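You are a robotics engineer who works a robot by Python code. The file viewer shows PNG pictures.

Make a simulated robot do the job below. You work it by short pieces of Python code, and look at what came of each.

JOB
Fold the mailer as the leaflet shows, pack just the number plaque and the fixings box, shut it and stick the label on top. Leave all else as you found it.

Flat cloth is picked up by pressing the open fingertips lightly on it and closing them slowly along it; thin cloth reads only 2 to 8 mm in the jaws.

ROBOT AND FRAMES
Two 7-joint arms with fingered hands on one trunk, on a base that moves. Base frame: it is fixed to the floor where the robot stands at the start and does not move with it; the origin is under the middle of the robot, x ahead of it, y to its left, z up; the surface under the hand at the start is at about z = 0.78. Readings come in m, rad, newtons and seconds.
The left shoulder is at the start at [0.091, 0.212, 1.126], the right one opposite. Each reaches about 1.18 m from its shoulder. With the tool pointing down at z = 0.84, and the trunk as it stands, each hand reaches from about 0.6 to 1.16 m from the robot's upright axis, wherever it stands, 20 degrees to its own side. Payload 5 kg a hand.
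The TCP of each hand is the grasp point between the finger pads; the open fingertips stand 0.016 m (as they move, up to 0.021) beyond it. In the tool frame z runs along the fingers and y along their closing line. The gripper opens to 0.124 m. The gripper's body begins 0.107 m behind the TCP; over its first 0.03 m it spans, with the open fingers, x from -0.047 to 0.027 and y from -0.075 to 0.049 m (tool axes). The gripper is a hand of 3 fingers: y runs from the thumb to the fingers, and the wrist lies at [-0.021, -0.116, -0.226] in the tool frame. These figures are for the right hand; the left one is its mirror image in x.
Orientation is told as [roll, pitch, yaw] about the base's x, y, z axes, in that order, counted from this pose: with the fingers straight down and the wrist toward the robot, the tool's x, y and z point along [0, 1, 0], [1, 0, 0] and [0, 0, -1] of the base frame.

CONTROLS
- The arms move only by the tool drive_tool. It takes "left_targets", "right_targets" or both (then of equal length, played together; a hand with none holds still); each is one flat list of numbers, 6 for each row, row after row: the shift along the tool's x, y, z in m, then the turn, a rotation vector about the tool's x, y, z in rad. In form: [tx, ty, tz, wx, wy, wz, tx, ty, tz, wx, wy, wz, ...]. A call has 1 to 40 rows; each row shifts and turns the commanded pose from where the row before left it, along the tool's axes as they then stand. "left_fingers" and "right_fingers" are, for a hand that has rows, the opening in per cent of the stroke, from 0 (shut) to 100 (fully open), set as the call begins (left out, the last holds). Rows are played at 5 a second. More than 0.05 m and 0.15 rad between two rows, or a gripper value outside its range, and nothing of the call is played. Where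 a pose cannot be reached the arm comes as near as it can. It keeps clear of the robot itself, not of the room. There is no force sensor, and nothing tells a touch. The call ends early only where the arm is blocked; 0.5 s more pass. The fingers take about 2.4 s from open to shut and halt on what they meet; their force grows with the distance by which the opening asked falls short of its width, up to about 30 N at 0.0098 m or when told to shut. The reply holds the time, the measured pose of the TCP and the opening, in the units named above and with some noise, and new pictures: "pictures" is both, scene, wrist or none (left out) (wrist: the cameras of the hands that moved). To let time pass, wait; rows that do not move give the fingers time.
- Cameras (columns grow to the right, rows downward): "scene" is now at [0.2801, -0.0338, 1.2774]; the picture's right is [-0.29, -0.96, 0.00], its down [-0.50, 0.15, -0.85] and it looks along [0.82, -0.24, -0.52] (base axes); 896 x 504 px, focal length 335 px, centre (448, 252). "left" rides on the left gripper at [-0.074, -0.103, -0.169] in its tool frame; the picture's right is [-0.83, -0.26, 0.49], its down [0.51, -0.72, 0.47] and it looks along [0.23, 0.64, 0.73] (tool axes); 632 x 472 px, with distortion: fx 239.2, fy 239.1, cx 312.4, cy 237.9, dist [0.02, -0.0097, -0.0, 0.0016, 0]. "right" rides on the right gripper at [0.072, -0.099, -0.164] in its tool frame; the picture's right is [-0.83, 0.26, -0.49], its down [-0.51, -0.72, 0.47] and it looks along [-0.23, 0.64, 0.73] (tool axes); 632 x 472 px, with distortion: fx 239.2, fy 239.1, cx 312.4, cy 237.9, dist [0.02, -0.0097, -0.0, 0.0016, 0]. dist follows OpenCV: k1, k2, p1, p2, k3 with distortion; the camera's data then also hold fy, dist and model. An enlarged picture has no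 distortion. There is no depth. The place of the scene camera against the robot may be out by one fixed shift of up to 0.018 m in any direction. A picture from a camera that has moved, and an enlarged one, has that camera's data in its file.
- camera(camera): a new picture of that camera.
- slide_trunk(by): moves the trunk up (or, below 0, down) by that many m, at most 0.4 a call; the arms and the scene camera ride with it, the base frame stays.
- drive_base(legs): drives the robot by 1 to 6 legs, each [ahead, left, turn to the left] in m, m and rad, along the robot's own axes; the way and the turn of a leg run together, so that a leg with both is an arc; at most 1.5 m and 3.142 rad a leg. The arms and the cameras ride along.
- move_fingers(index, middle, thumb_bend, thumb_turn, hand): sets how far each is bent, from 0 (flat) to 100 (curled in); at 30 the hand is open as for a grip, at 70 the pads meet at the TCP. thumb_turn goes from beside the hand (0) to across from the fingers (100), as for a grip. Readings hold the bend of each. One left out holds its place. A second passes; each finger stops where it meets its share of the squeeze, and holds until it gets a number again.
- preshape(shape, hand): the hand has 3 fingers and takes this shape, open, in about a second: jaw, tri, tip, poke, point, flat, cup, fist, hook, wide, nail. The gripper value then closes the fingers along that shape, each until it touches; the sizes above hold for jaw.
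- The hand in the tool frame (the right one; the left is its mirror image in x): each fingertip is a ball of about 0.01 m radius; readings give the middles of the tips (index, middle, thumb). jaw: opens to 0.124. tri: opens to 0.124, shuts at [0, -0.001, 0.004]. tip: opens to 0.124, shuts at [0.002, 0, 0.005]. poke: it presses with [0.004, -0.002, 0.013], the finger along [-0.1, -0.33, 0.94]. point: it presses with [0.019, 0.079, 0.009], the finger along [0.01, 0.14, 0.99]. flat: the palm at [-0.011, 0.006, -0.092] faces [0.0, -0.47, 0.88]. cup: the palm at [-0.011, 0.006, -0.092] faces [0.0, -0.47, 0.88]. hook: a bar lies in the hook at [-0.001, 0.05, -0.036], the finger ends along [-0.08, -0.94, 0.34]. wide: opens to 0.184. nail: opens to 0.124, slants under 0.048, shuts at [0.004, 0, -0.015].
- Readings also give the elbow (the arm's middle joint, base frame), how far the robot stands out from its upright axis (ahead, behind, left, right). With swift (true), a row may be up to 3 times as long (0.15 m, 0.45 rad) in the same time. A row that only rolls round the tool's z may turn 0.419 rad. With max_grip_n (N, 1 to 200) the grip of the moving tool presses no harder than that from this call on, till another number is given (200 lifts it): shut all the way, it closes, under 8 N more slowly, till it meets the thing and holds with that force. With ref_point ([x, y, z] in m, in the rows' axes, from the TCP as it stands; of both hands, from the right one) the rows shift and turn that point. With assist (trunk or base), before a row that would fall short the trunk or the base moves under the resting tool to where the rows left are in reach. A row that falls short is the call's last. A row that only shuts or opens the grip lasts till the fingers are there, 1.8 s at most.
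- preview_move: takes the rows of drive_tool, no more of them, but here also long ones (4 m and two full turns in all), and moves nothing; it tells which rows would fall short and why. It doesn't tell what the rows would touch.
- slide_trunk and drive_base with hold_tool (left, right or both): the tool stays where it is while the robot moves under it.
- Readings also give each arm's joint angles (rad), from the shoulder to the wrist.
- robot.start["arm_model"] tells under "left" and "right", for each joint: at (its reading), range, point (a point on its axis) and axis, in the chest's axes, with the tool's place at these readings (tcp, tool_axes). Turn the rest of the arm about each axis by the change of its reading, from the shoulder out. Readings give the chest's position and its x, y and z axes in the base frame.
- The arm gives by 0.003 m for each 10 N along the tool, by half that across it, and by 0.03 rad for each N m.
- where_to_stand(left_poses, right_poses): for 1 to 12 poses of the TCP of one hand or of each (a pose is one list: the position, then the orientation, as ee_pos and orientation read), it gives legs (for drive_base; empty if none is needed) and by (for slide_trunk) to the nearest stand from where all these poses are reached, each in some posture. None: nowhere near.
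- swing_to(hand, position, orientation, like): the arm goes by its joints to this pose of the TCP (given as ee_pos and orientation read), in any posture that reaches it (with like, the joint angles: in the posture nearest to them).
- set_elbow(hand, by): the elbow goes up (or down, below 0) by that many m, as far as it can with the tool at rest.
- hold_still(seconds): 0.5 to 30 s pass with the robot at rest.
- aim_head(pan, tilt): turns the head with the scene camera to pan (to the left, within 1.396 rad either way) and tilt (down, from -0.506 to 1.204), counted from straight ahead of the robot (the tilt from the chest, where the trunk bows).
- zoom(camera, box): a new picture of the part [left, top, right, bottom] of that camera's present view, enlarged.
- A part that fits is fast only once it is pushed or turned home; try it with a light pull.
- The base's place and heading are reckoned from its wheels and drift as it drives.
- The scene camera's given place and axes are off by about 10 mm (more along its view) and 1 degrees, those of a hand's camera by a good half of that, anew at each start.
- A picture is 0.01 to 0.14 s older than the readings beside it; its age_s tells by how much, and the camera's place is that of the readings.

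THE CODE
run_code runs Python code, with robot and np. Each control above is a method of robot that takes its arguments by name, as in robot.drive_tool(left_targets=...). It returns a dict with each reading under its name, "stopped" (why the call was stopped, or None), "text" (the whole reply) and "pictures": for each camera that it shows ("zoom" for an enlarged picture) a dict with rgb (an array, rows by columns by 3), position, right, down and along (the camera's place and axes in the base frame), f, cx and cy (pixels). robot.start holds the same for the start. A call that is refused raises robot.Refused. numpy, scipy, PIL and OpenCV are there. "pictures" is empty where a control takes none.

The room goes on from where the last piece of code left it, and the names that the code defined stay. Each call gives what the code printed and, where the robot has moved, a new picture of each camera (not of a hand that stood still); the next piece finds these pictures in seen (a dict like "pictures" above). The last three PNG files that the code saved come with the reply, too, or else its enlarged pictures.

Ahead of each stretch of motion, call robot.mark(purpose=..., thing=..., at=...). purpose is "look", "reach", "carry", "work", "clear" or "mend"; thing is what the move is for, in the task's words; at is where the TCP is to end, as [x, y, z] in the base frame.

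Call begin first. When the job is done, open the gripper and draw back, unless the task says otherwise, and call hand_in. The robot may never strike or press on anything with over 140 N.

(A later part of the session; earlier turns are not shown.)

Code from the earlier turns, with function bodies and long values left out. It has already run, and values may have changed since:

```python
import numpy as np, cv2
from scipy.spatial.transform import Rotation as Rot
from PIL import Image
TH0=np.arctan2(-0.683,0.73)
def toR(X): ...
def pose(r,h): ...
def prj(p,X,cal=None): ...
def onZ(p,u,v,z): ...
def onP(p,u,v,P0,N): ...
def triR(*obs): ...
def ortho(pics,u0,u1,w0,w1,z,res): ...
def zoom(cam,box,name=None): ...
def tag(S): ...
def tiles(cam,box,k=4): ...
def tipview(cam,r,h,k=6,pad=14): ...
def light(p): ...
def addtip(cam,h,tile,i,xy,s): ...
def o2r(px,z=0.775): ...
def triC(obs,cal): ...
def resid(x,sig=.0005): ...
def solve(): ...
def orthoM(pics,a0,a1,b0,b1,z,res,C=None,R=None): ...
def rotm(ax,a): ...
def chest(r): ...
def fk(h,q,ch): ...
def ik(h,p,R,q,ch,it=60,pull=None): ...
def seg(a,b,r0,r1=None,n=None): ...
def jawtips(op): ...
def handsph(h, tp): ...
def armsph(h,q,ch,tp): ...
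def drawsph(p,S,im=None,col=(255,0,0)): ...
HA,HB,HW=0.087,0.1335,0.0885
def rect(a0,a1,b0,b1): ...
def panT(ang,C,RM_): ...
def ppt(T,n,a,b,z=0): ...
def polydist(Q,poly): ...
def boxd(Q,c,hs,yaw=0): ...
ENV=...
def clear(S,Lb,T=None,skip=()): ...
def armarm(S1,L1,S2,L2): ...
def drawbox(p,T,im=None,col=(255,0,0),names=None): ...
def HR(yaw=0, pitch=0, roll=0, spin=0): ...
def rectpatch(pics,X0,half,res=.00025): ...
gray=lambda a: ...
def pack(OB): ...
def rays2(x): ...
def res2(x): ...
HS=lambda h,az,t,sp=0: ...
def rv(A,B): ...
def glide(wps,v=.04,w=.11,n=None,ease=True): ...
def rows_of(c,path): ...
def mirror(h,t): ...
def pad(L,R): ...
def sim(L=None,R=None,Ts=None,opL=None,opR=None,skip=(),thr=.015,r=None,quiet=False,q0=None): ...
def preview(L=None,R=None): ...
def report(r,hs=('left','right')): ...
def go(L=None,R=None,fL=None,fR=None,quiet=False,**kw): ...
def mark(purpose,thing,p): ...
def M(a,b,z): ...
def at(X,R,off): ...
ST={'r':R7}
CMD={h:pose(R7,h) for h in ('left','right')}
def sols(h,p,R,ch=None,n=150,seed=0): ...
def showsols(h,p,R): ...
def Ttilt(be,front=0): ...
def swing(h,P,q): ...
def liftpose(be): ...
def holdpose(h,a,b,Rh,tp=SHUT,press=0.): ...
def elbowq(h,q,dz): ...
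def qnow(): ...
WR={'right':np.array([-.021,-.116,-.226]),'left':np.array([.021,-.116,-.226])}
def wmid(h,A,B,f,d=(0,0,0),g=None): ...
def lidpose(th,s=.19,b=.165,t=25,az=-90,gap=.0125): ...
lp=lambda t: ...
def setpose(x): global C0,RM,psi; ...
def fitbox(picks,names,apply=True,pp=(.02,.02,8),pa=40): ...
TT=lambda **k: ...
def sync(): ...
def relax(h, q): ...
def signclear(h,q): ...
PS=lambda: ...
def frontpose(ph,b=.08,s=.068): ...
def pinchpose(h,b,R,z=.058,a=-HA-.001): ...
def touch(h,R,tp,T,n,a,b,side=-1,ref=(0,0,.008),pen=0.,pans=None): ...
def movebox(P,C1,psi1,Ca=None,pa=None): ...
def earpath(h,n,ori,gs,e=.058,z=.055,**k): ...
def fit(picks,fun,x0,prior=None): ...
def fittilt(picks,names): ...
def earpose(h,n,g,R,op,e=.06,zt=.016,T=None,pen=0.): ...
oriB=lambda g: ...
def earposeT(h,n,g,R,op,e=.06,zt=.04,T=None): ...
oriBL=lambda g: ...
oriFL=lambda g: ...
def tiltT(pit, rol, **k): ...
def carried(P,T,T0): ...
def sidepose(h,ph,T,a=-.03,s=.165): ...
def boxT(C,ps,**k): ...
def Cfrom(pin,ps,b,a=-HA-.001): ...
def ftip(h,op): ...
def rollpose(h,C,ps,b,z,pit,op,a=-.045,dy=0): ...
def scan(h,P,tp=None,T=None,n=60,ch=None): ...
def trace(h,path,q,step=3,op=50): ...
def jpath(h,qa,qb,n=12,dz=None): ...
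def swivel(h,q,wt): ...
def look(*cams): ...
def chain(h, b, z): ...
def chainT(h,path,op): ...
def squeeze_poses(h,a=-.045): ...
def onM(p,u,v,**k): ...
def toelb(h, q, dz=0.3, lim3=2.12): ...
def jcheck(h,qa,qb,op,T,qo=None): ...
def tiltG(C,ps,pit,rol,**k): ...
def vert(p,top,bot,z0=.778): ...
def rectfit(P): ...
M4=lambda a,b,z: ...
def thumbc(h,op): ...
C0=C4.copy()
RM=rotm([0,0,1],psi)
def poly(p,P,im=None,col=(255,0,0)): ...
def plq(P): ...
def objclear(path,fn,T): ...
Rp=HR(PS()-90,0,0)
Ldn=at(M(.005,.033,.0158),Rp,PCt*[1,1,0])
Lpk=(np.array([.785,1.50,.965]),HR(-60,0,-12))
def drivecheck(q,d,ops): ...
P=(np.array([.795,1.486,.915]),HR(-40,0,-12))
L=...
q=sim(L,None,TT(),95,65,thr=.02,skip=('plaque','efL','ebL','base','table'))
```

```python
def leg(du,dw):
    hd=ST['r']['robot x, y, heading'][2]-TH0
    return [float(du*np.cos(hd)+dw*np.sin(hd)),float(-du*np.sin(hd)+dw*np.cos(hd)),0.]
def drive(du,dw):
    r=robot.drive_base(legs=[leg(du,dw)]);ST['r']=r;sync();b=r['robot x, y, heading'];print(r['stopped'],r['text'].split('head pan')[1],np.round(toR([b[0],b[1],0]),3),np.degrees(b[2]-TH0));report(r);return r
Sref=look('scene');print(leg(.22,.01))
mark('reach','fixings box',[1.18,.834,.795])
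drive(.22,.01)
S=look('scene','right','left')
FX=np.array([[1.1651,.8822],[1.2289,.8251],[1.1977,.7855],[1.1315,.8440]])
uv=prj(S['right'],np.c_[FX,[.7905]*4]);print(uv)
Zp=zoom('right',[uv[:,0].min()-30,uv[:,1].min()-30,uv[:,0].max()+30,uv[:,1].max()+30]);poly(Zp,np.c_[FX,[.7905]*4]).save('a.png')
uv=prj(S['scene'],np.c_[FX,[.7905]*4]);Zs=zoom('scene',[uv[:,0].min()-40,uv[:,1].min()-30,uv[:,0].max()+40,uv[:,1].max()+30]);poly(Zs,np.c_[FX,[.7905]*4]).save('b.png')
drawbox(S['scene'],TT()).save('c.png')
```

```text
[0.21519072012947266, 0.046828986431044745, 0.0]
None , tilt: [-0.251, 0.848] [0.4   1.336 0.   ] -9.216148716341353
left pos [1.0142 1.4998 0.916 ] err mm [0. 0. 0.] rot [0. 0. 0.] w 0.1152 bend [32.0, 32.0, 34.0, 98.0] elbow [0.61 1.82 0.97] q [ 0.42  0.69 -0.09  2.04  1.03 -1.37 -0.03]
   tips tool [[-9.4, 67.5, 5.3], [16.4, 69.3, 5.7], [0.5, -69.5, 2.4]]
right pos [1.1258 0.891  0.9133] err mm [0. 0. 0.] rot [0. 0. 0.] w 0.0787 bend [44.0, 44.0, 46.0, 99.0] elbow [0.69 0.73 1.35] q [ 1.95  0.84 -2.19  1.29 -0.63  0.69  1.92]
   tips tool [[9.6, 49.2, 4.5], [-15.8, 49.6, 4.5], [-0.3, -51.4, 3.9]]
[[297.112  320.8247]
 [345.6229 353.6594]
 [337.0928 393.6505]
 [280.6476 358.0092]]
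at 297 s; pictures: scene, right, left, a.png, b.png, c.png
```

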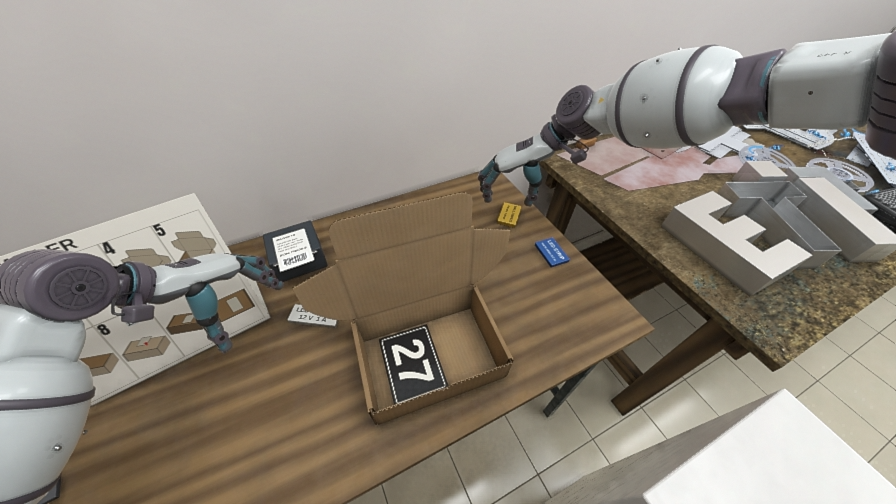

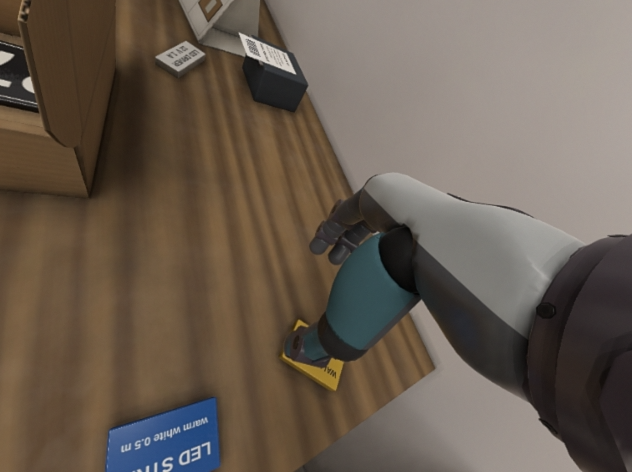

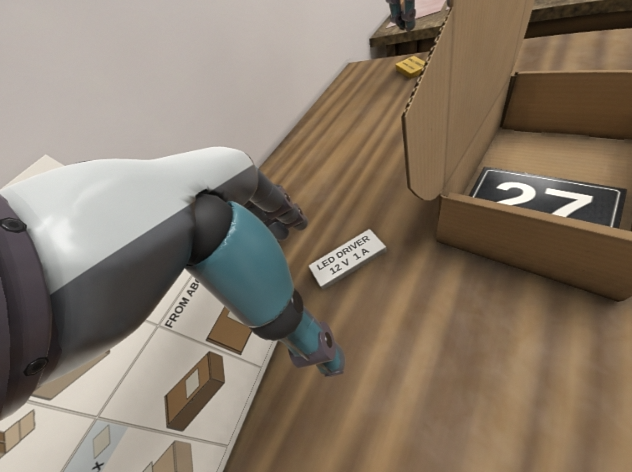

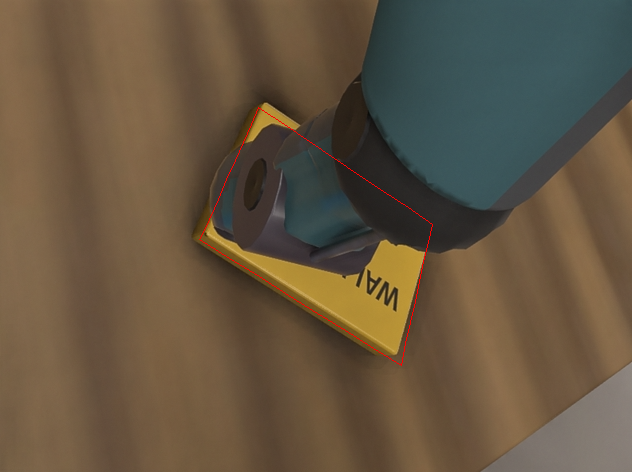

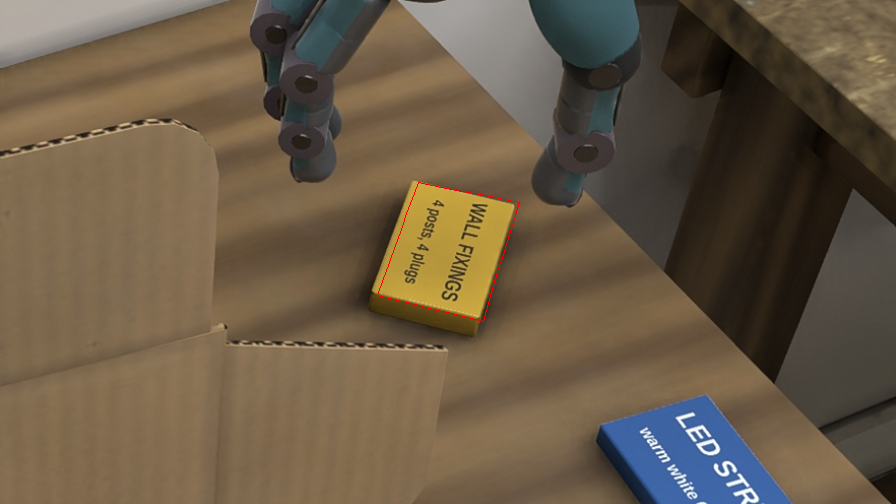

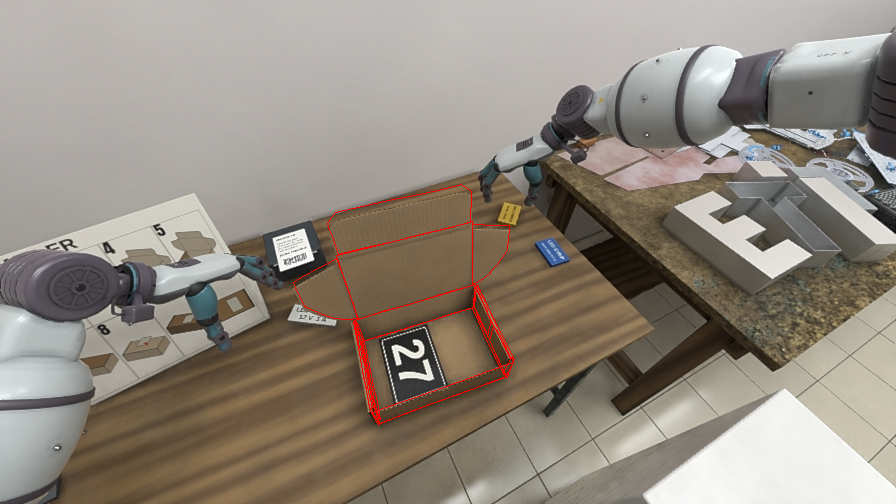

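```python
ZlabR=zoom('right',[215,15,325,115]);ZlabS=zoom('scene',[250,210,340,290])
Image.fromarray(ZlabR['rgb']).save('b.png');Image.fromarray(ZlabS['rgb']).save('c.png')
A=[onZ(Zp,*x,.7905) for x in((263,102),(203,235),(398,355))];cF=(A[0]+A[2])/2;print(np.round(A,4),cF,rectfit([onZ(Zs,*x,.7905) for x in((372,292),(413,181),(515,203),(480,318))]))
Rf=HR(48.3,0,0);Rg_=(np.array([1.1822,.8358,.7955]),Rf)
R=glide([CMD['right'],(Rg_[0]+[-.004,.004,.045],Rf),Rg_],v=.028)
q=sim(None,R,TT(),95,65,thr=.03);safe();preview(None,R)
mark('reach','fixings box',Rg_[0])
go(None,R,quiet=True)
go(None,[Rg_]*7,fR=0,max_grip_n=14)
R=[(Rg_[0]+[0,0,z],Rf) for z in(.002,.005,.012,.022)]
mark('carry','fixings box',M(0,-.069,.017))
go(None,R)
Zp=zoom('right',[200,170,420,400]);Image.fromarray(Zp['rgb']).save('a.png')
```

```text
[[1.1674 0.8839 0.7905]
 [1.1329 0.8452 0.7905]
 [1.1975 0.7889 0.7905]] [1.1825 0.8364 0.7905] (array([1.1828, 0.8355]), np.float64(0.085), np.float64(-41.7), np.float64(0.0516), np.float64(-130.7))
right rows 8 ik err 0.0001 limit margin 0.40 max step 0.10 q [ 1.65  0.67 -2.04  0.82 -0.5   0.75  1.74] elbow [0.74 0.79 1.24]
R/tip/table -1@7; R/fing/table 10@7; R/tip/fix 12@7; R/thumb/table 13@7; R/thumb/fix 14@7; R/fing/fix 19@7
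preview: every row is in reach
left pos [1.0148 1.4998 0.9157] err mm [ 0.6 -0.  -0.3] rot [ 0.1  0.  -0. ] w 0.1152 bend [32.0, 32.0, 34.0, 98.0] elbow [0.61 1.82 0.97] q [ 0.42  0.69 -0.09  2.04  1.03 -1.37 -0.03]
   tips tool [[-9.4, 67.5, 5.3], [16.4, 69.3, 5.7], [0.5, -69.5, 2.4]]
right pos [1.1822 0.8361 0.7964] err mm [0.  0.3 0.9] rot [-0.2  0.  -0. ] w 0.0459 bend [56.0, 56.0, 55.0, 100.0] elbow [0.74 0.79 1.24] q [ 1.65  0.67 -2.04  0.83 -0.5   0.75  1.74]
   tips tool [[9.4, 29.8, 5.0], [-16.3, 32.6, 4.8], [0.5, -35.9, 3.8]]
left pos [1.0146 1.5    0.9157] err mm [ 0.4  0.1 -0.3] rot [0. 0. 0.] w 0.1152 bend [32.0, 32.0, 34.0, 98.0] elbow [0.61 1.82 0.97] q [ 0.42  0.69 -0.09  2.04  1.03 -1.37 -0.03]
   tips tool [[-9.4, 67.5, 5.3], [16.4, 69.3, 5.7], [0.5, -69.5, 2.4]]
right pos [1.1812 0.8379 0.8163] err mm [-1.   2.1 -1.2] rot [-0.2  0.  -0. ] w 0.0452 bend [56.0, 56.0, 55.0, 100.0] elbow [0.73 0.78 1.26] q [ 1.69  0.7  -2.06  0.88 -0.52  0.74  1.78]
   tips tool [[7.8, 30.8, 3.9], [-16.3, 32.6, 4.8], [0.5, -35.9, 3.8]]
at 303 s; pictures: scene, right, b.png, c.png, a.png
```

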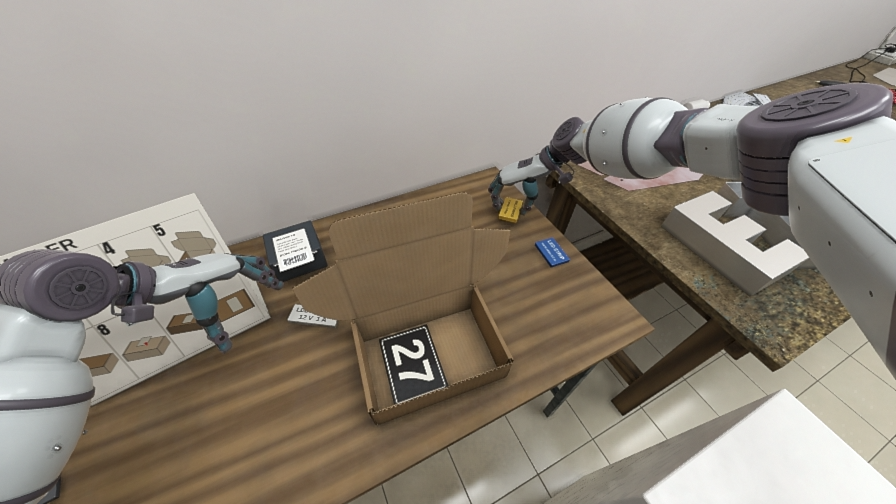

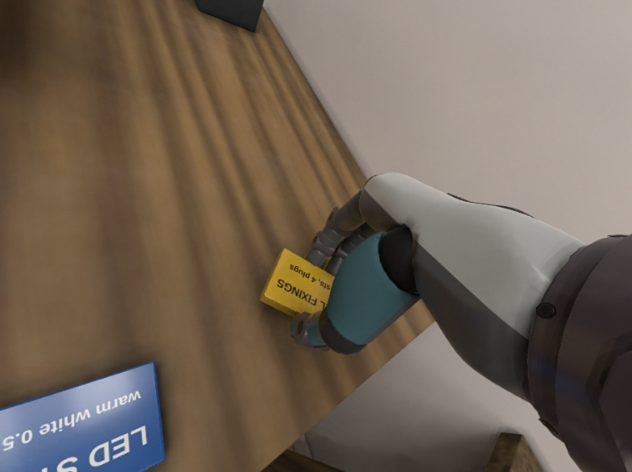

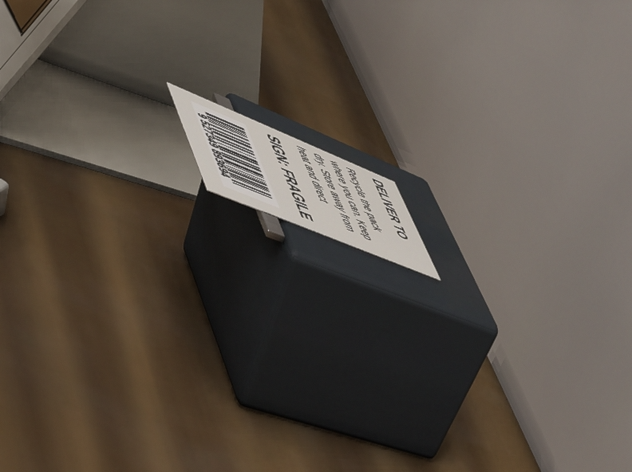

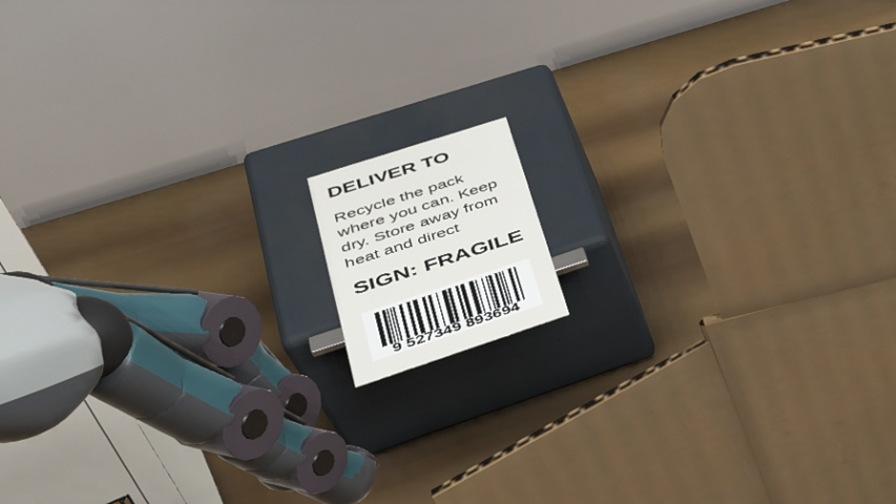

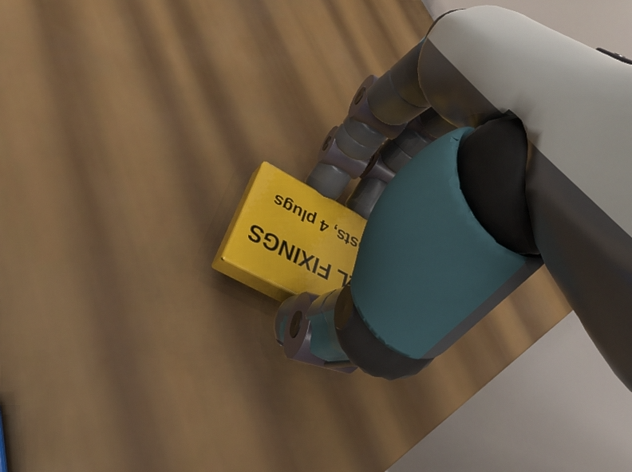

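```python
Ru=(np.array([1.14,.862,.90]),HR(44,0,0))
R=glide([CMD['right'],(np.array([1.175,.842,.86]),Rf),Ru],v=.03)
q=sim(None,R,TT(),95,40,thr=.04,skip=('fix',));safe();ENV.pop('fix');drivecheck(q,[-.22,-.006,0],dict(left=95,right=40))
go(None,R,quiet=True)
drive(-.222,-.006)
S=look('scene','right','left')
Zs=zoom('scene',[315,215,485,345]);drawbox(Zs,TT(),names=['base','front','back','strL','strR']).save('a.png')
uv=prj(S['right'],np.array([M(a,b,z) for a in(-.09,.09) for b in(-.135,.135) for z in(0,.09)]))
Zr=zoom('right',[max(0,uv[:,0].min()-10),max(0,uv[:,1].min()-10),uv[:,0].max()+10,uv[:,1].max()+10]);drawbox(Zr,TT(),names=['base','front','back','strL','strR']).save('b.png')
```

```text
right rows 6 ik err 0.0002 limit margin 0.39 max step 0.12 q [ 1.92  0.85 -2.18  1.27 -0.7   0.59  2.1 ] elbow [0.68 0.73 1.34]
R/tip/table 28@0; R/fing/table 39@0
l/fing/flL 35@0.4; l/tip/flL 43@0.4; l/elbow/wallL 57@1.0; l/fing/leaflet 68@0.0; l/upper/wallL 72@1.0; l/fore/wallL 77@1.0; l/palm/flL 78@0.3
None , tilt: [-0.251, 0.848] [0.179 1.332 0.   ] -8.585895141697447
left pos [0.7943 1.4964 0.9153] err mm [0. 0. 0.] rot [0. 0. 0.] w 0.1152 bend [32.0, 32.0, 34.0, 98.0] elbow [0.38 1.82 0.97] q [ 0.42  0.69 -0.09  2.05  1.03 -1.37 -0.03]
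   tips tool [[-9.4, 67.5, 5.3], [16.4, 69.3, 5.7], [0.5, -69.5, 2.4]]
right pos [0.9245 0.8637 0.8984] err mm [0. 0. 0.] rot [0. 0. 0.] w 0.0453 bend [56.0, 56.0, 55.0, 100.0] elbow [0.47 0.73 1.34] q [ 1.95  0.84 -2.22  1.27 -0.66  0.58  2.08]
   tips tool [[7.8, 30.8, 3.9], [-16.3, 32.6, 4.8], [0.5, -35.9, 3.8]]
at 308 s; pictures: scene, right, left, a.png, b.png
```

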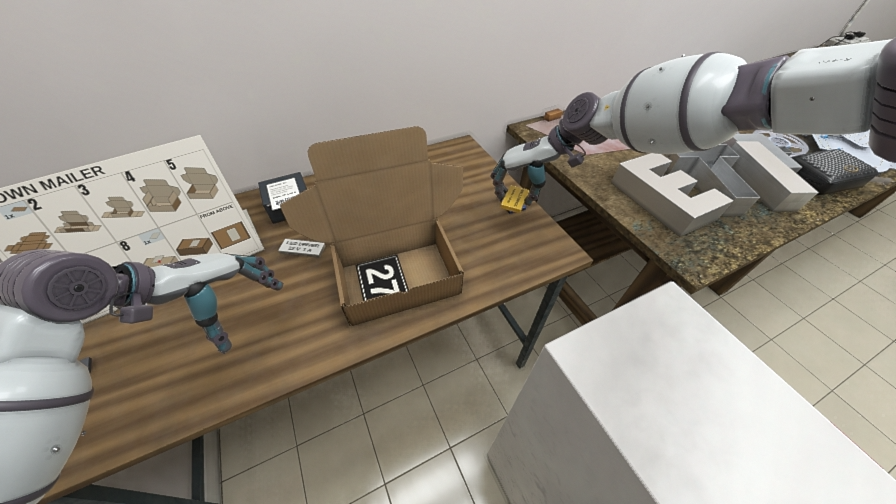

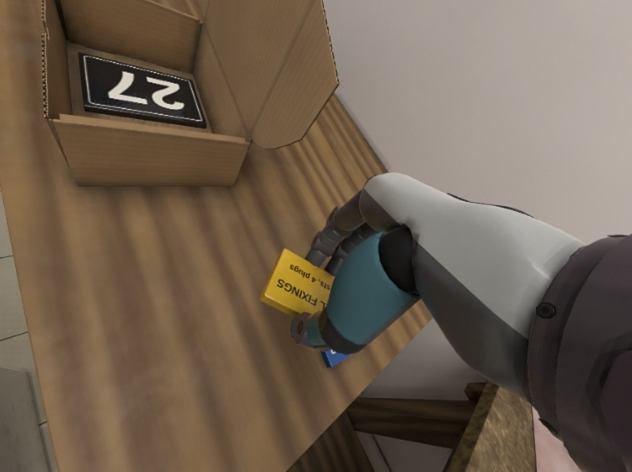

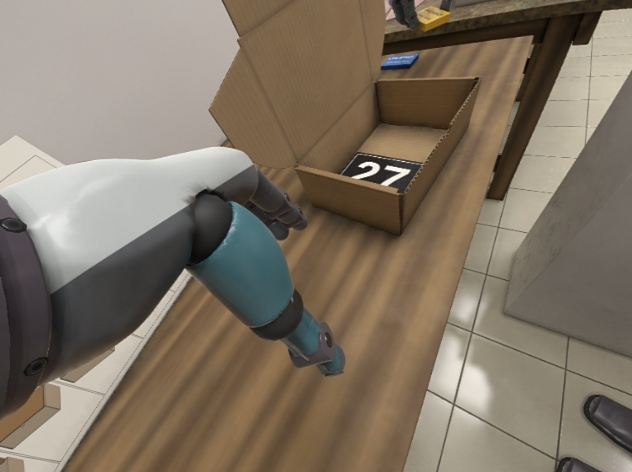

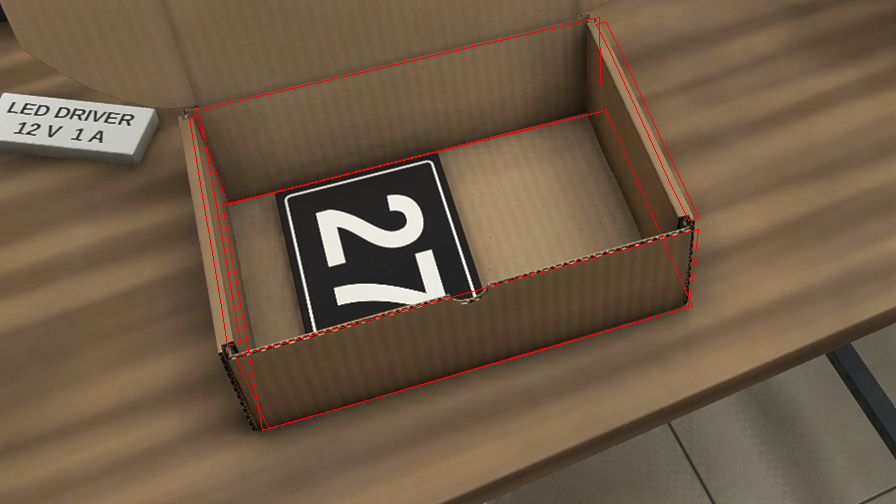

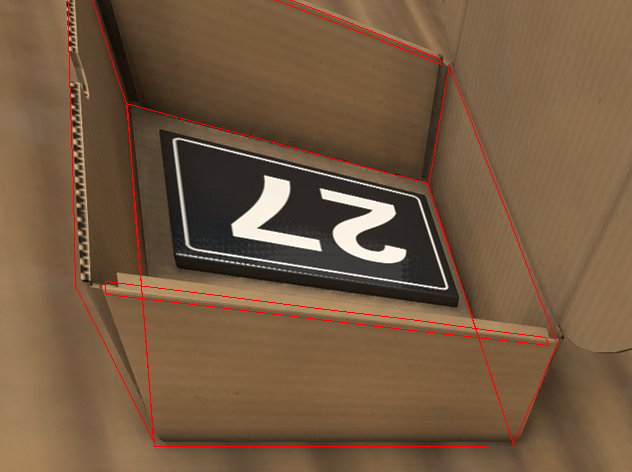

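```python
Lf=S['left'];Cold=C0.copy()
pk=[(Zs,254,430,'base',-HA,HB),(Zs,688,304,'base',-HA,-HB),(Zs,224,356,'front',-HA-HW,.1305),(Zs,691,226,'front',-HA-HW,-.1305),(Zs,184,110,'back',HA+HW,.1305),(Zs,594,17,'back',HA+HW,-.1305),
(Zr,157,440,'base',-HA,-HB),(Zr,515,441,'base',HA,-HB),(Zr,84,283,'front',-HA-HW,-.1305),(Zr,561,336,'back',HA+HW,-.1305),(Zr,446,63,'back',HA+HW,.1305),(Lf,402,235,'base',-HA,HB),(Lf,404,193,'front',-HA-HW,.1305),(Lf,479,78,'front',-HA-HW,-.1305)]
fitbox(pk,['front','back'])
dO=C0-Cold
for n in ENV:
    if n!='table': ENV[n]=(list(np.array(ENV[n][0])+dO),)+tuple(ENV[n][1:])
print('plaque',[onM(Zr,*x,z=.0092) for x in((160,130),(175,254),(459,296))],[onM(Zs,*x,z=.0092) for x in((275,194),(438,153))])
p,Rm_=pose(ST['r'],'right');Zq=zoom('right',[200,170,420,400])
pt=[(onP(Zq,*x,p+Rm_@[0,0,.0055],Rm_[:,2])-p)@Rm_ for x in((264,162),(213,262))];print(np.round(pt,4))
FCt=(pt[0]+pt[1])/2-[.0425,0,0];print(FCt)
def fxq(P):
    g=np.array([[x,y,.0125] for x in np.linspace(-.0425,.0425,5) for y in np.linspace(-.0255,.0255,3)]);return P[0]+(g+FCt)@P[1].T
Rq=HR(PS(),0,0);Rdn=at(M(.01,-.068,.0178),Rq,FCt*[1,1,0])
R=glide([CMD['right'],(np.array([.87,.96,.915]),HR(28,0,0)),(np.array([.855,1.07,.915]),HR(5,0,0)),(Rdn[0]+[0,0,.10],Rq),(Rdn[0]+[0,0,.05],Rq),(Rdn[0]+[0,0,.006],Rq)],v=.03)+[(Rdn[0]+[0,0,.002],Rq),Rdn,Rdn]
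q=sim(None,R,TT(),95,40,thr=.04);objclear(R,fxq,TT())
```

```text
fit [ 0.0015  0.0039  0.3207 87.8774 87.7012] res mm [1.6 1.3 2.3 0.4 1.9 1.5 0.9 0.8 2.2 1.8 2.2 2.4 0.6 4. ]
C0 [0.8591 1.2074 0.7798] psi -2.4 {'back': 87.7, 'lid': -6.9, 'front': 87.9, 'flL': 0, 'efR': 90, 'ebR': 90, 'flR': -2, 'efL': 90, 'ebL': 90, 'outL': 90, 'strL': 90, 'innL': 90, 'outR': 90, 'strR': 90, 'innR': 90}
plaque [array([-0.0727,  0.0966,  0.0092]), array([-0.0726, -0.0121,  0.0092]), array([ 0.0773, -0.0108,  0.0092])] [array([0.0768, 0.0944, 0.0092]), array([ 0.0766, -0.0154,  0.0092])]
[[ 0.0413  0.0238  0.0055]
 [ 0.0439 -0.03    0.0055]]
[ 0.0001 -0.0031  0.0055]
right rows 18 ik err 0.0839 limit margin 0.00 max step 1.31 q [ 1.77  0.59 -2.14  1.75  0.54 -0.86  1.65] elbow [0.56 0.82 1.28]
R/tip/base -0@16; R/tip/table 2@16; R/fing/base 11@16; R/fing/table 12@16; R/fing/flR 13@6; R/thumb/base 13@16; R/thumb/table 15@16; R/fing/back 15@16; R/fing/lid 17@12; R/tip/strR 25@8; R/tip/flR 26@6; R/tip/innR 26@8; R/tip/outR 26@8; R/fing/innR 28@13; R/tip/plaque 28@16; R/fing/strR 29@12; R/fing/plaque 29@16; R/tip/back 29@16; R/tip/ebR 30@8; R/palm/lid 32@16; R/fing/ebR 33@13; R/tip/efR 33@8; R/tip/lid 34@11; R/thumb/innR 35@16; R/thumb/strR 36@15; R/fing/outR 36@13; R/thumb/plaque 37@16; R/palm/flR 37@6; R/thumb/front 37@16
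base -0@16; table 2@16; innR 15@14; strR 17@10; ebR 20@11; efR 20@11; outR 21@9
at 308 s; pictures: 516_zoom.png
```

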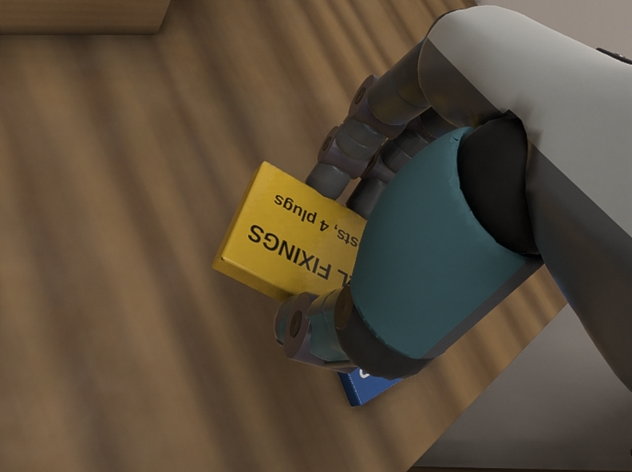

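```python
Rdn=at(M(.0,-.064,.0178),Rq,FCt*[1,1,0])
for dz,du in ((.125,-.01),(.14,-.04)):
    Rab=(Rdn[0]+[du,0,dz],Rq);qa_,e=ik('right',*Rab,[1.6,.9,-1.9,2.0,.55,-.7,1.3],chest(ST['r']));qa_=toelb('right',qa_,lim3=1.9);print(np.round(qa_,2),e,np.round(fk('right',qa_,chest(ST['r']))[2][3],2))
    jcheck('right',qnow()['right'],qa_,40,TT())
for yw in (20,30,40):
    Rq2=HR(yw,0,0);Rd2=at(M(.0,-.064,.0178),Rq2,FCt*[1,1,0])
    R=glide([CMD['right'],(np.array([.86,.96,.915]),HR((44+yw)/2,0,0)),(Rd2[0]+[0,0,.11],Rq2),(Rd2[0]+[0,0,.05],Rq2),Rd2],v=.03);print(yw);q=sim(None,R,TT(),95,40,thr=.015)
```

```text
[ 1.78  0.73 -1.88  1.95  0.69 -1.07  1.43] 1.1156402993929352e-05 [0.52 0.77 1.29]
[0.925 0.864 0.899] [(0.082, 'fing', 'flR'), (0.096, 'palm', 'flR')]
[0.971 0.958 0.925] [(0.013, 'fing', 'flR'), (0.031, 'tip', 'flR')]
[0.997 1.025 0.951] [(-0.013, 'thumb', 'flR'), (0.005, 'tip', 'flR')]
[1.002 1.069 0.964] [(-0.013, 'thumb', 'flR'), (0.006, 'tip', 'flR')]
[0.981 1.1   0.959] [(-0.015, 'palm', 'tuck'), (-0.008, 'fing', 'tuck')]
[0.93  1.124 0.941] [(-0.014, 'fing', 'lid'), (-0.005, 'tip', 'lid')]
[0.849 1.143 0.923] [(0.051, 'fing', 'lid'), (0.054, 'tip', 'innR')]
[ 1.8   0.77 -1.88  2.04  0.68 -1.12  1.46] 1.3329060252406961e-05 [0.5  0.76 1.3 ]
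[0.925 0.864 0.899] [(0.082, 'fing', 'flR'), (0.096, 'palm', 'flR')]
[0.968 0.961 0.927] [(0.009, 'fing', 'flR'), (0.026, 'tip', 'flR')]
[0.99  1.03  0.955] [(-0.013, 'thumb', 'flR'), (-0.003, 'tip', 'flR')]
[0.99  1.075 0.97 ] [(-0.008, 'thumb', 'flR'), (-0.007, 'tip', 'flR')]
[0.963 1.106 0.968] [(-0.012, 'fing', 'tuck'), (-0.003, 'fing', 'lid')]
[0.906 1.128 0.952] [(0.007, 'fing', 'lid'), (0.007, 'tip', 'lid')]
[0.819 1.143 0.938] [(0.055, 'tip', 'front'), (0.064, 'tip', 'innR')]
20
right rows 16 ik err 0.1072 limit margin 0.16 max step 1.29 q [ 1.79  0.64 -2.17  1.74  0.59 -0.57  1.27] elbow [0.54 0.8  1.28]
R/tip/base -0@15; R/tip/table 1@15; R/fing/lid 5@11; R/tip/plaque 10@15; R/fing/base 11@15; R/thumb/innR 11@11; R/thumb/strR 12@11; R/fing/plaque 12@15; R/tip/strR 12@9; R/fing/flR 12@8; R/tip/innR 12@9; R/fing/table 12@15; R/fing/back 12@11; R/tip/lid 12@11; R/tip/back 13@11; R/thumb/base 13@15; R/tip/outR 14@8
30
right rows 16 ik err 0.0718 limit margin 0.08 max step 0.25 q [ 1.95  0.51 -2.49  1.55 -0.97  0.03  2.9 ] elbow [0.58 0.84 1.34]
R/thumb/innR -8@14; R/thumb/strR -7@14; R/tip/base -7@15; R/tip/table -5@15; R/thumb/efR -1@15; R/thumb/outR 0@14; R/fing/base 4@15; R/thumb/ebR 5@15; R/fing/back 5@15; R/fing/lid 5@15; R/fing/table 6@15; R/thumb/base 8@15; R/thumb/table 9@15; R/tip/plaque 13@15; R/fing/plaque 14@15
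40
right rows 16 ik err 0.0309 limit margin 0.00 max step 1.29 q [ 1.93  0.54 -2.4   1.66  0.79 -0.2   0.96] elbow [0.57 0.83 1.34]
R/tip/base -0@15; R/tip/plaque 1@15; R/tip/table 2@15; R/fing/plaque 5@15; R/fing/base 11@15; R/thumb/innR 11@15; R/thumb/strR 12@15; R/fing/table 12@15; R/thumb/base 13@15
at 308 s; pictures: none, as the robot has not moved
```

```python
ch=chest(ST['r'])
for P in ((np.array([.77,.94,.925]),HR(8,0,0)),(np.array([.76,.98,.925]),HR(10,0,0))):
    qa_,e=ik('right',*P,[1.7,.9,-1.9,2.0,.55,-.7,1.3],ch);qa_=toelb('right',qa_,lim3=1.95);print(np.round(qa_,2),e,np.round(fk('right',qa_,ch)[2][3],2))
    jcheck('right',qnow()['right'],qa_,40,TT())
    R=glide([P,(np.array([.83,1.09,.918]),HR(0,0,0)),(Rdn[0]+[0,0,.10],Rq),(Rdn[0]+[0,0,.05],Rq),(Rdn[0]+[0,0,.006],Rq)],v=.03)+[(Rdn[0]+[0,0,.002],Rq),Rdn,Rdn]
    q=sim(None,R,TT(),95,40,thr=.03,q0=dict(left=qnow()['left'],right=qa_));objclear(R,fxq,TT())
```

```text
[ 1.84  1.19 -1.97  2.03  0.84 -0.72  0.91] 8.066609790800159e-06 [0.33 0.66 1.32]
[0.925 0.864 0.899] [(0.082, 'fing', 'flR'), (0.096, 'palm', 'flR')]
[0.942 0.911 0.922] [(0.044, 'fing', 'flR'), (0.052, 'tip', 'flR')]
[0.948 0.932 0.945] [(0.03, 'fing', 'flR'), (0.034, 'tip', 'flR')]
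[0.939 0.934 0.957] [(0.033, 'fing', 'flR'), (0.034, 'tip', 'flR')]
[0.908 0.93  0.954] [(0.045, 'tip', 'flR'), (0.046, 'fing', 'flR')]
[0.852 0.93  0.94 ] [(0.079, 'fing', 'flR'), (0.08, 'tip', 'flR')]
[0.77  0.94  0.925] [(0.121, 'tip', 'outR'), (0.121, 'tip', 'strR')]
right rows 16 ik err 0.0001 limit margin 0.47 max step 0.09 q [ 1.59  0.66 -1.9   1.78  0.51 -0.97  1.48] elbow [0.52 0.79 1.22]
R/tip/base -0@14; R/tip/table 2@14; R/fing/base 11@14; R/fing/table 12@14; R/thumb/base 13@14; R/thumb/table 15@14; R/tip/plaque 24@14; R/fing/plaque 25@14; R/fing/back 25@14; R/fing/lid 27@10; R/thumb/front 27@14; R/tip/strR 28@6; R/tip/innR 29@6
base -0@14; table 2@14; innR 19@12; strR 20@8; ebR 24@9; efR 24@9; outR 26@7
[ 1.83  1.16 -1.96  2.09  0.78 -0.75  0.97] 3.2255671684017515e-06 [0.34 0.66 1.31]
[0.925 0.864 0.899] [(0.082, 'fing', 'flR'), (0.096, 'palm', 'flR')]
[0.941 0.919 0.92 ] [(0.035, 'fing', 'flR'), (0.044, 'tip', 'flR')]
[0.946 0.95  0.942] [(0.013, 'fing', 'flR'), (0.016, 'tip', 'flR')]
[0.935 0.961 0.954] [(0.006, 'fing', 'flR'), (0.006, 'tip', 'flR')]
[0.902 0.964 0.951] [(0.02, 'tip', 'flR'), (0.022, 'fing', 'flR')]
[0.844 0.969 0.938] [(0.069, 'fing', 'flR'), (0.07, 'tip', 'flR')]
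[0.76  0.98  0.925] [(0.084, 'tip', 'outR'), (0.084, 'tip', 'strR')]
right rows 15 ik err 0.0001 limit margin 0.43 max step 0.09 q [ 1.59  0.66 -1.89  1.78  0.51 -0.97  1.48] elbow [0.52 0.79 1.21]
R/tip/base -0@13; R/tip/table 2@13; R/fing/base 11@13; R/fing/table 12@13; R/thumb/base 13@13; R/thumb/table 15@13; R/tip/plaque 24@13; R/fing/plaque 25@13; R/fing/back 25@13; R/fing/lid 27@9; R/thumb/front 27@13; R/tip/strR 28@5; R/tip/innR 29@5
base -0@13; table 2@13; innR 19@11; strR 20@7; ebR 24@8; efR 24@8; outR 26@6
at 308 s; pictures: none, as the robot has not moved
```

```python
P=(np.array([.785,.915,.922]),HR(8,0,0))
qa_,e=ik('right',*P,[1.7,.9,-1.9,2.0,.55,-.7,1.3],ch);qa_=toelb('right',qa_,lim3=1.95)
jcheck('right',qnow()['right'],qa_,40,TT())
mark('carry','fixings box',Rdn[0])
swing('right',P,qa_)
assert ST['r']['right_gripper_width']>.04 and ST['r']['right_joint angles'][5]<0
R=glide([P,(np.array([.835,1.08,.918]),HR(0,0,0)),(Rdn[0]+[0,0,.10],Rq),(Rdn[0]+[0,0,.05],Rq),(Rdn[0]+[0,0,.006],Rq)],v=.03)+[(Rdn[0]+[0,0,.002],Rq),Rdn,Rdn]
q=sim(None,R,TT(),95,40,thr=.02);safe()
go(None,R)
Zq=zoom('right',[170,130,450,400]);Image.fromarray(Zq['rgb']).save('a.png')
```

```text
[0.925 0.864 0.899] [(0.082, 'fing', 'flR'), (0.096, 'palm', 'flR')]
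[0.944 0.906 0.923] [(0.049, 'fing', 'flR'), (0.057, 'tip', 'flR')]
[0.953 0.921 0.946] [(0.041, 'fing', 'flR'), (0.046, 'tip', 'flR')]
[0.947 0.918 0.958] [(0.049, 'fing', 'flR'), (0.052, 'tip', 'flR')]
[0.918 0.909 0.954] [(0.064, 'fing', 'flR'), (0.064, 'tip', 'flR')]
[0.864 0.905 0.938] [(0.088, 'fing', 'flR'), (0.089, 'tip', 'flR')]
[0.785 0.915 0.922] [(0.126, 'tip', 'table'), (0.131, 'fing', 'flR')]
Traceback (most recent call last):
  File "code172", line 5, in <module>
    swing('right',P,qa_)
    ~~~~~^^^^^^^^^^^^^^^
  File "code34", line 4, in swing
    r=robot.swing_to(hand=h,position=[float(x) for x in toB(P[0])],orientation=[float(x) for x in R2ori(RW@P[1])],like=[float(x) for x in q]);ST['r']=r;CMD[h]=P
Refused: it found no way there; nothing moved
at 308 s; pictures: scene
```

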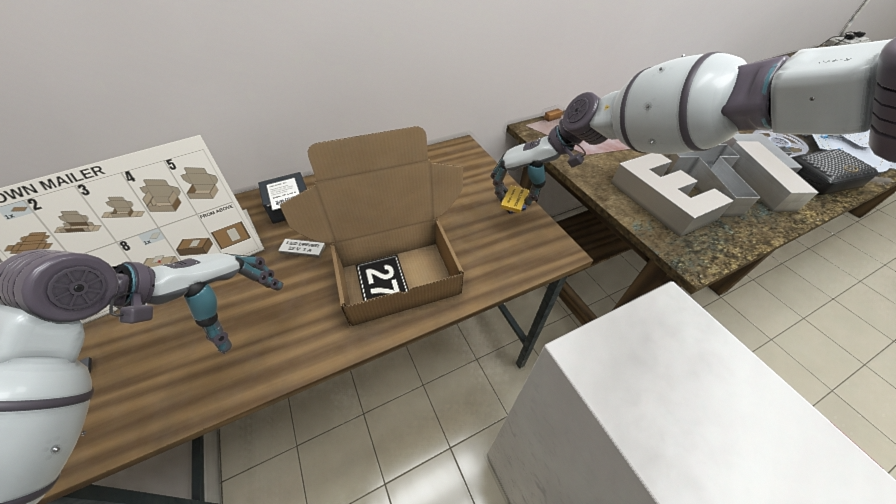

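```python
qa0=qnow()['right']
J=jpath('right',qa0,qa_,10)
wr=[p+R_@WR['right'] for p,R_ in J]
for (p,R_),w_ in zip(J,wr): print(np.round(p,3),np.round(w_,3),'tilt %.0f'%np.degrees(np.arccos(-R_[2,2])))
R1=glide([CMD['right']]+J[1:],v=.03)
R2=glide([P,(np.array([.835,1.08,.918]),HR(0,0,0)),(Rdn[0]+[0,0,.10],Rq),(Rdn[0]+[0,0,.05],Rq),(Rdn[0]+[0,0,.006],Rq)],v=.03)
trace('right',R1,qa0,1,40);preview(None,R1+R2)
Rd=glide([CMD['right'],(np.array([.86,.96,.915]),HR(28,0,0)),(np.array([.845,1.07,.915]),HR(5,0,0)),(Rdn[0]+[0,0,.10],Rq),Rdn],v=.03);preview(None,Rd)
```

```text
[0.925 0.864 0.899] [0.858 0.768 1.125] tilt 0
[0.937 0.893 0.912] [0.841 0.778 1.119] tilt 8
[0.947 0.911 0.928] [0.824 0.789 1.115] tilt 15
[0.953 0.92  0.942] [0.807 0.8   1.114] tilt 21
[0.953 0.921 0.953] [0.789 0.811 1.114] tilt 24
[0.947 0.918 0.958] [0.771 0.823 1.116] tilt 24
[0.932 0.912 0.957] [0.752 0.834 1.119] tilt 23
[0.909 0.907 0.951] [0.733 0.845 1.125] tilt 20
[0.877 0.905 0.942] [0.713 0.856 1.131] tilt 15
[0.835 0.907 0.931] [0.693 0.867 1.139] tilt 8
[0.785 0.915 0.922] [0.673 0.878 1.148] tilt 0
0 [ 1.92  0.86 -2.17  1.28 -0.69  0.57  2.09] elb [0.47 0.73 1.33] e 0.000 clr 0.238 fore sign
1 [ 1.9   0.88 -2.13  1.32 -0.66  0.52  2.07] elb [0.46 0.72 1.33] e 0.000 clr 0.229 fore sign
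2 [ 1.86  0.92 -2.06  1.37 -0.62  0.43  2.03] elb [0.45 0.71 1.32] e 0.000 clr 0.217 fore sign
3 [ 1.83  0.95 -2.    1.42 -0.59  0.34  2.01] elb [0.43 0.7  1.31] e 0.000 clr 0.206 fore sign
4 [ 1.81  0.98 -1.98  1.49 -0.58  0.22  2.03] elb [0.42 0.7  1.3 ] e 0.000 clr 0.196 fore sign
5 [ 1.85  1.   -2.03  1.56 -0.58  0.07  2.09] elb [0.41 0.69 1.31] e 0.000 clr 0.194 fore sign
6 [ 1.96  1.   -2.19  1.63 -0.38 -0.08  2.  ] elb [0.41 0.69 1.34] e 0.000 clr 0.199 fore sign
7 [ 2.06  1.   -2.32  1.71 -0.14 -0.2   1.87] elb [0.41 0.69 1.37] e 0.000 clr 0.206 fore sign
8 [ 2.13  1.   -2.4   1.78  0.11 -0.29  1.69] elb [0.4  0.69 1.38] e 0.000 clr 0.196 wrist sign
9 [ 2.05  1.07 -2.26  1.84  0.49 -0.39  1.27] elb [0.38 0.67 1.36] e 0.000 clr 0.189 wrist sign
10 [ 2.01  1.11 -2.2   1.89  0.67 -0.48  1.1 ] elb [0.36 0.67 1.35] e 0.000 clr 0.186 wrist sign
11 [ 1.99  1.14 -2.16  1.93  0.8  -0.56  0.97] elb [0.35 0.66 1.34] e 0.000 clr 0.184 wrist sign
12 [ 2.    1.15 -2.17  1.96  0.86 -0.6   0.92] elb [0.34 0.66 1.34] e 0.000 clr 0.184 wrist sign
13 [ 2.01  1.15 -2.18  1.97  0.88 -0.61  0.91] elb [0.34 0.66 1.35] e 0.000 clr 0.184 wrist sign
preview: every row is in reach
preview: right hand would fall short: row 9, 10, 11 (row 9: joint 5, 7 at its end (1 is at the shoulder); short by 0.018 m and 0.07 rad; another posture of the arm reaches the last pose; with assist the robot looks for a place from which the rows are in reach)
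at 308 s; pictures: scene
```

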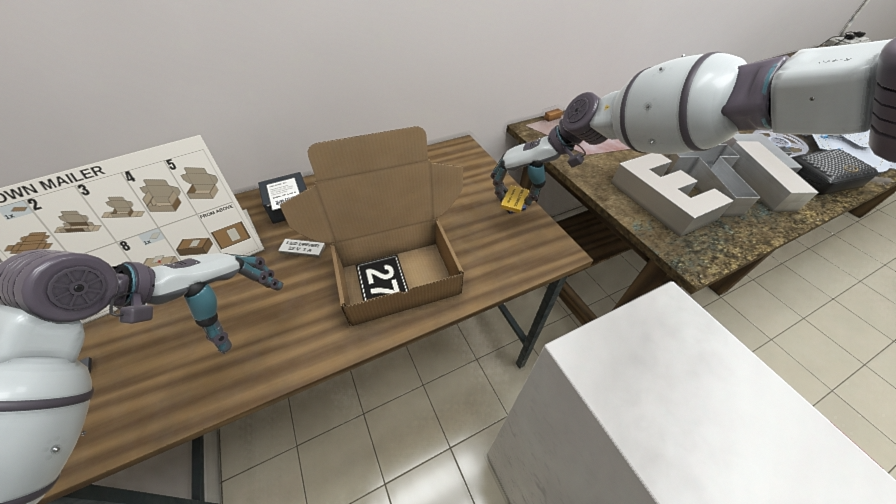

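```python
R=glide([CMD['right']]+J[1:9]+[(np.array([.832,.955,.928]),HR(6,2,3)),(np.array([.835,1.08,.918]),HR(0,0,0)),(Rdn[0]+[0,0,.10],Rq),(Rdn[0]+[0,0,.05],Rq),(Rdn[0]+[0,0,.006],Rq)],v=.03)+[(Rdn[0]+[0,0,.002],Rq),Rdn,Rdn]
q=sim(None,R,TT(),95,40,thr=.04);objclear(R,fxq,TT());safe()
txt=robot.preview_move(right_targets=rows_of(CMD['right'],R))['text'];print(txt[:200]);assert 'every row' in txt
mark('carry','fixings box',Rdn[0])
go(None,R)
Zq=zoom('right',[170,130,450,400]);Image.fromarray(Zq['rgb']).save('a.png')
```

```text
right rows 26 ik err 0.0002 limit margin 0.15 max step 0.42 q [ 1.7   0.62 -2.05  1.78  0.52 -0.91  1.6 ] elbow [0.54 0.8  1.25]
R/tip/base -0@24; R/tip/table 2@24; R/fing/base 11@24; R/fing/table 12@24; R/thumb/base 13@24; R/thumb/table 15@24; R/tip/plaque 24@24; R/fing/plaque 25@24; R/fing/back 25@24; R/tip/strR 27@16; R/fing/lid 27@20; R/tip/innR 27@16; R/thumb/front 27@24; R/tip/outR 29@16; R/fing/innR 32@21; R/fing/strR 33@20; R/tip/ebR 33@16; R/thumb/plaque 34@24; R/fing/ebR 37@21; R/tip/efR 38@15; R/thumb/innR 39@24; R/tip/back 39@24; R/fing/outR 39@16; R/thumb/strR 40@23
base -0@24; table 2@24; innR 19@22; strR 20@18; ebR 24@19; efR 24@19; outR 25@17; flR 28@5
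every row is in reach
right fingertips at the last pose, as now bent (base frame): [[1.435, 0.23, 0.794], [1.419, 0.212, 0.794], [1.383, 0.272, 0.796]]
left pos [0.7928 1.4977 0.9166] err mm [-1.5  1.3  1.3] rot [0.  0.1 0. ] w 0.1152 bend [32.0, 32.0, 34.0, 98.0] elbow [0.38 1.82 0.97] q [ 0.43  0.69 -0.09  2.05  1.03 -1.38 -0.03]
   tips tool [[-9.4, 67.5, 5.3], [16.4, 69.3, 5.7], [0.5, -69.5, 2.4]]
right pos [0.8589 1.1442 0.7988] err mm [-0.6  0.9  1.2] rot [-0.2  0.1 -0. ] w 0.0452 bend [56.0, 56.0, 55.0, 100.0] elbow [0.55 0.81 1.27] q [ 1.75  0.6  -2.11  1.78  0.52 -0.9   1.65]
   tips tool [[7.8, 30.8, 3.9], [-16.3, 32.6, 4.8], [0.5, -35.9, 3.8]]
at 313 s; pictures: scene, right, a.png
```

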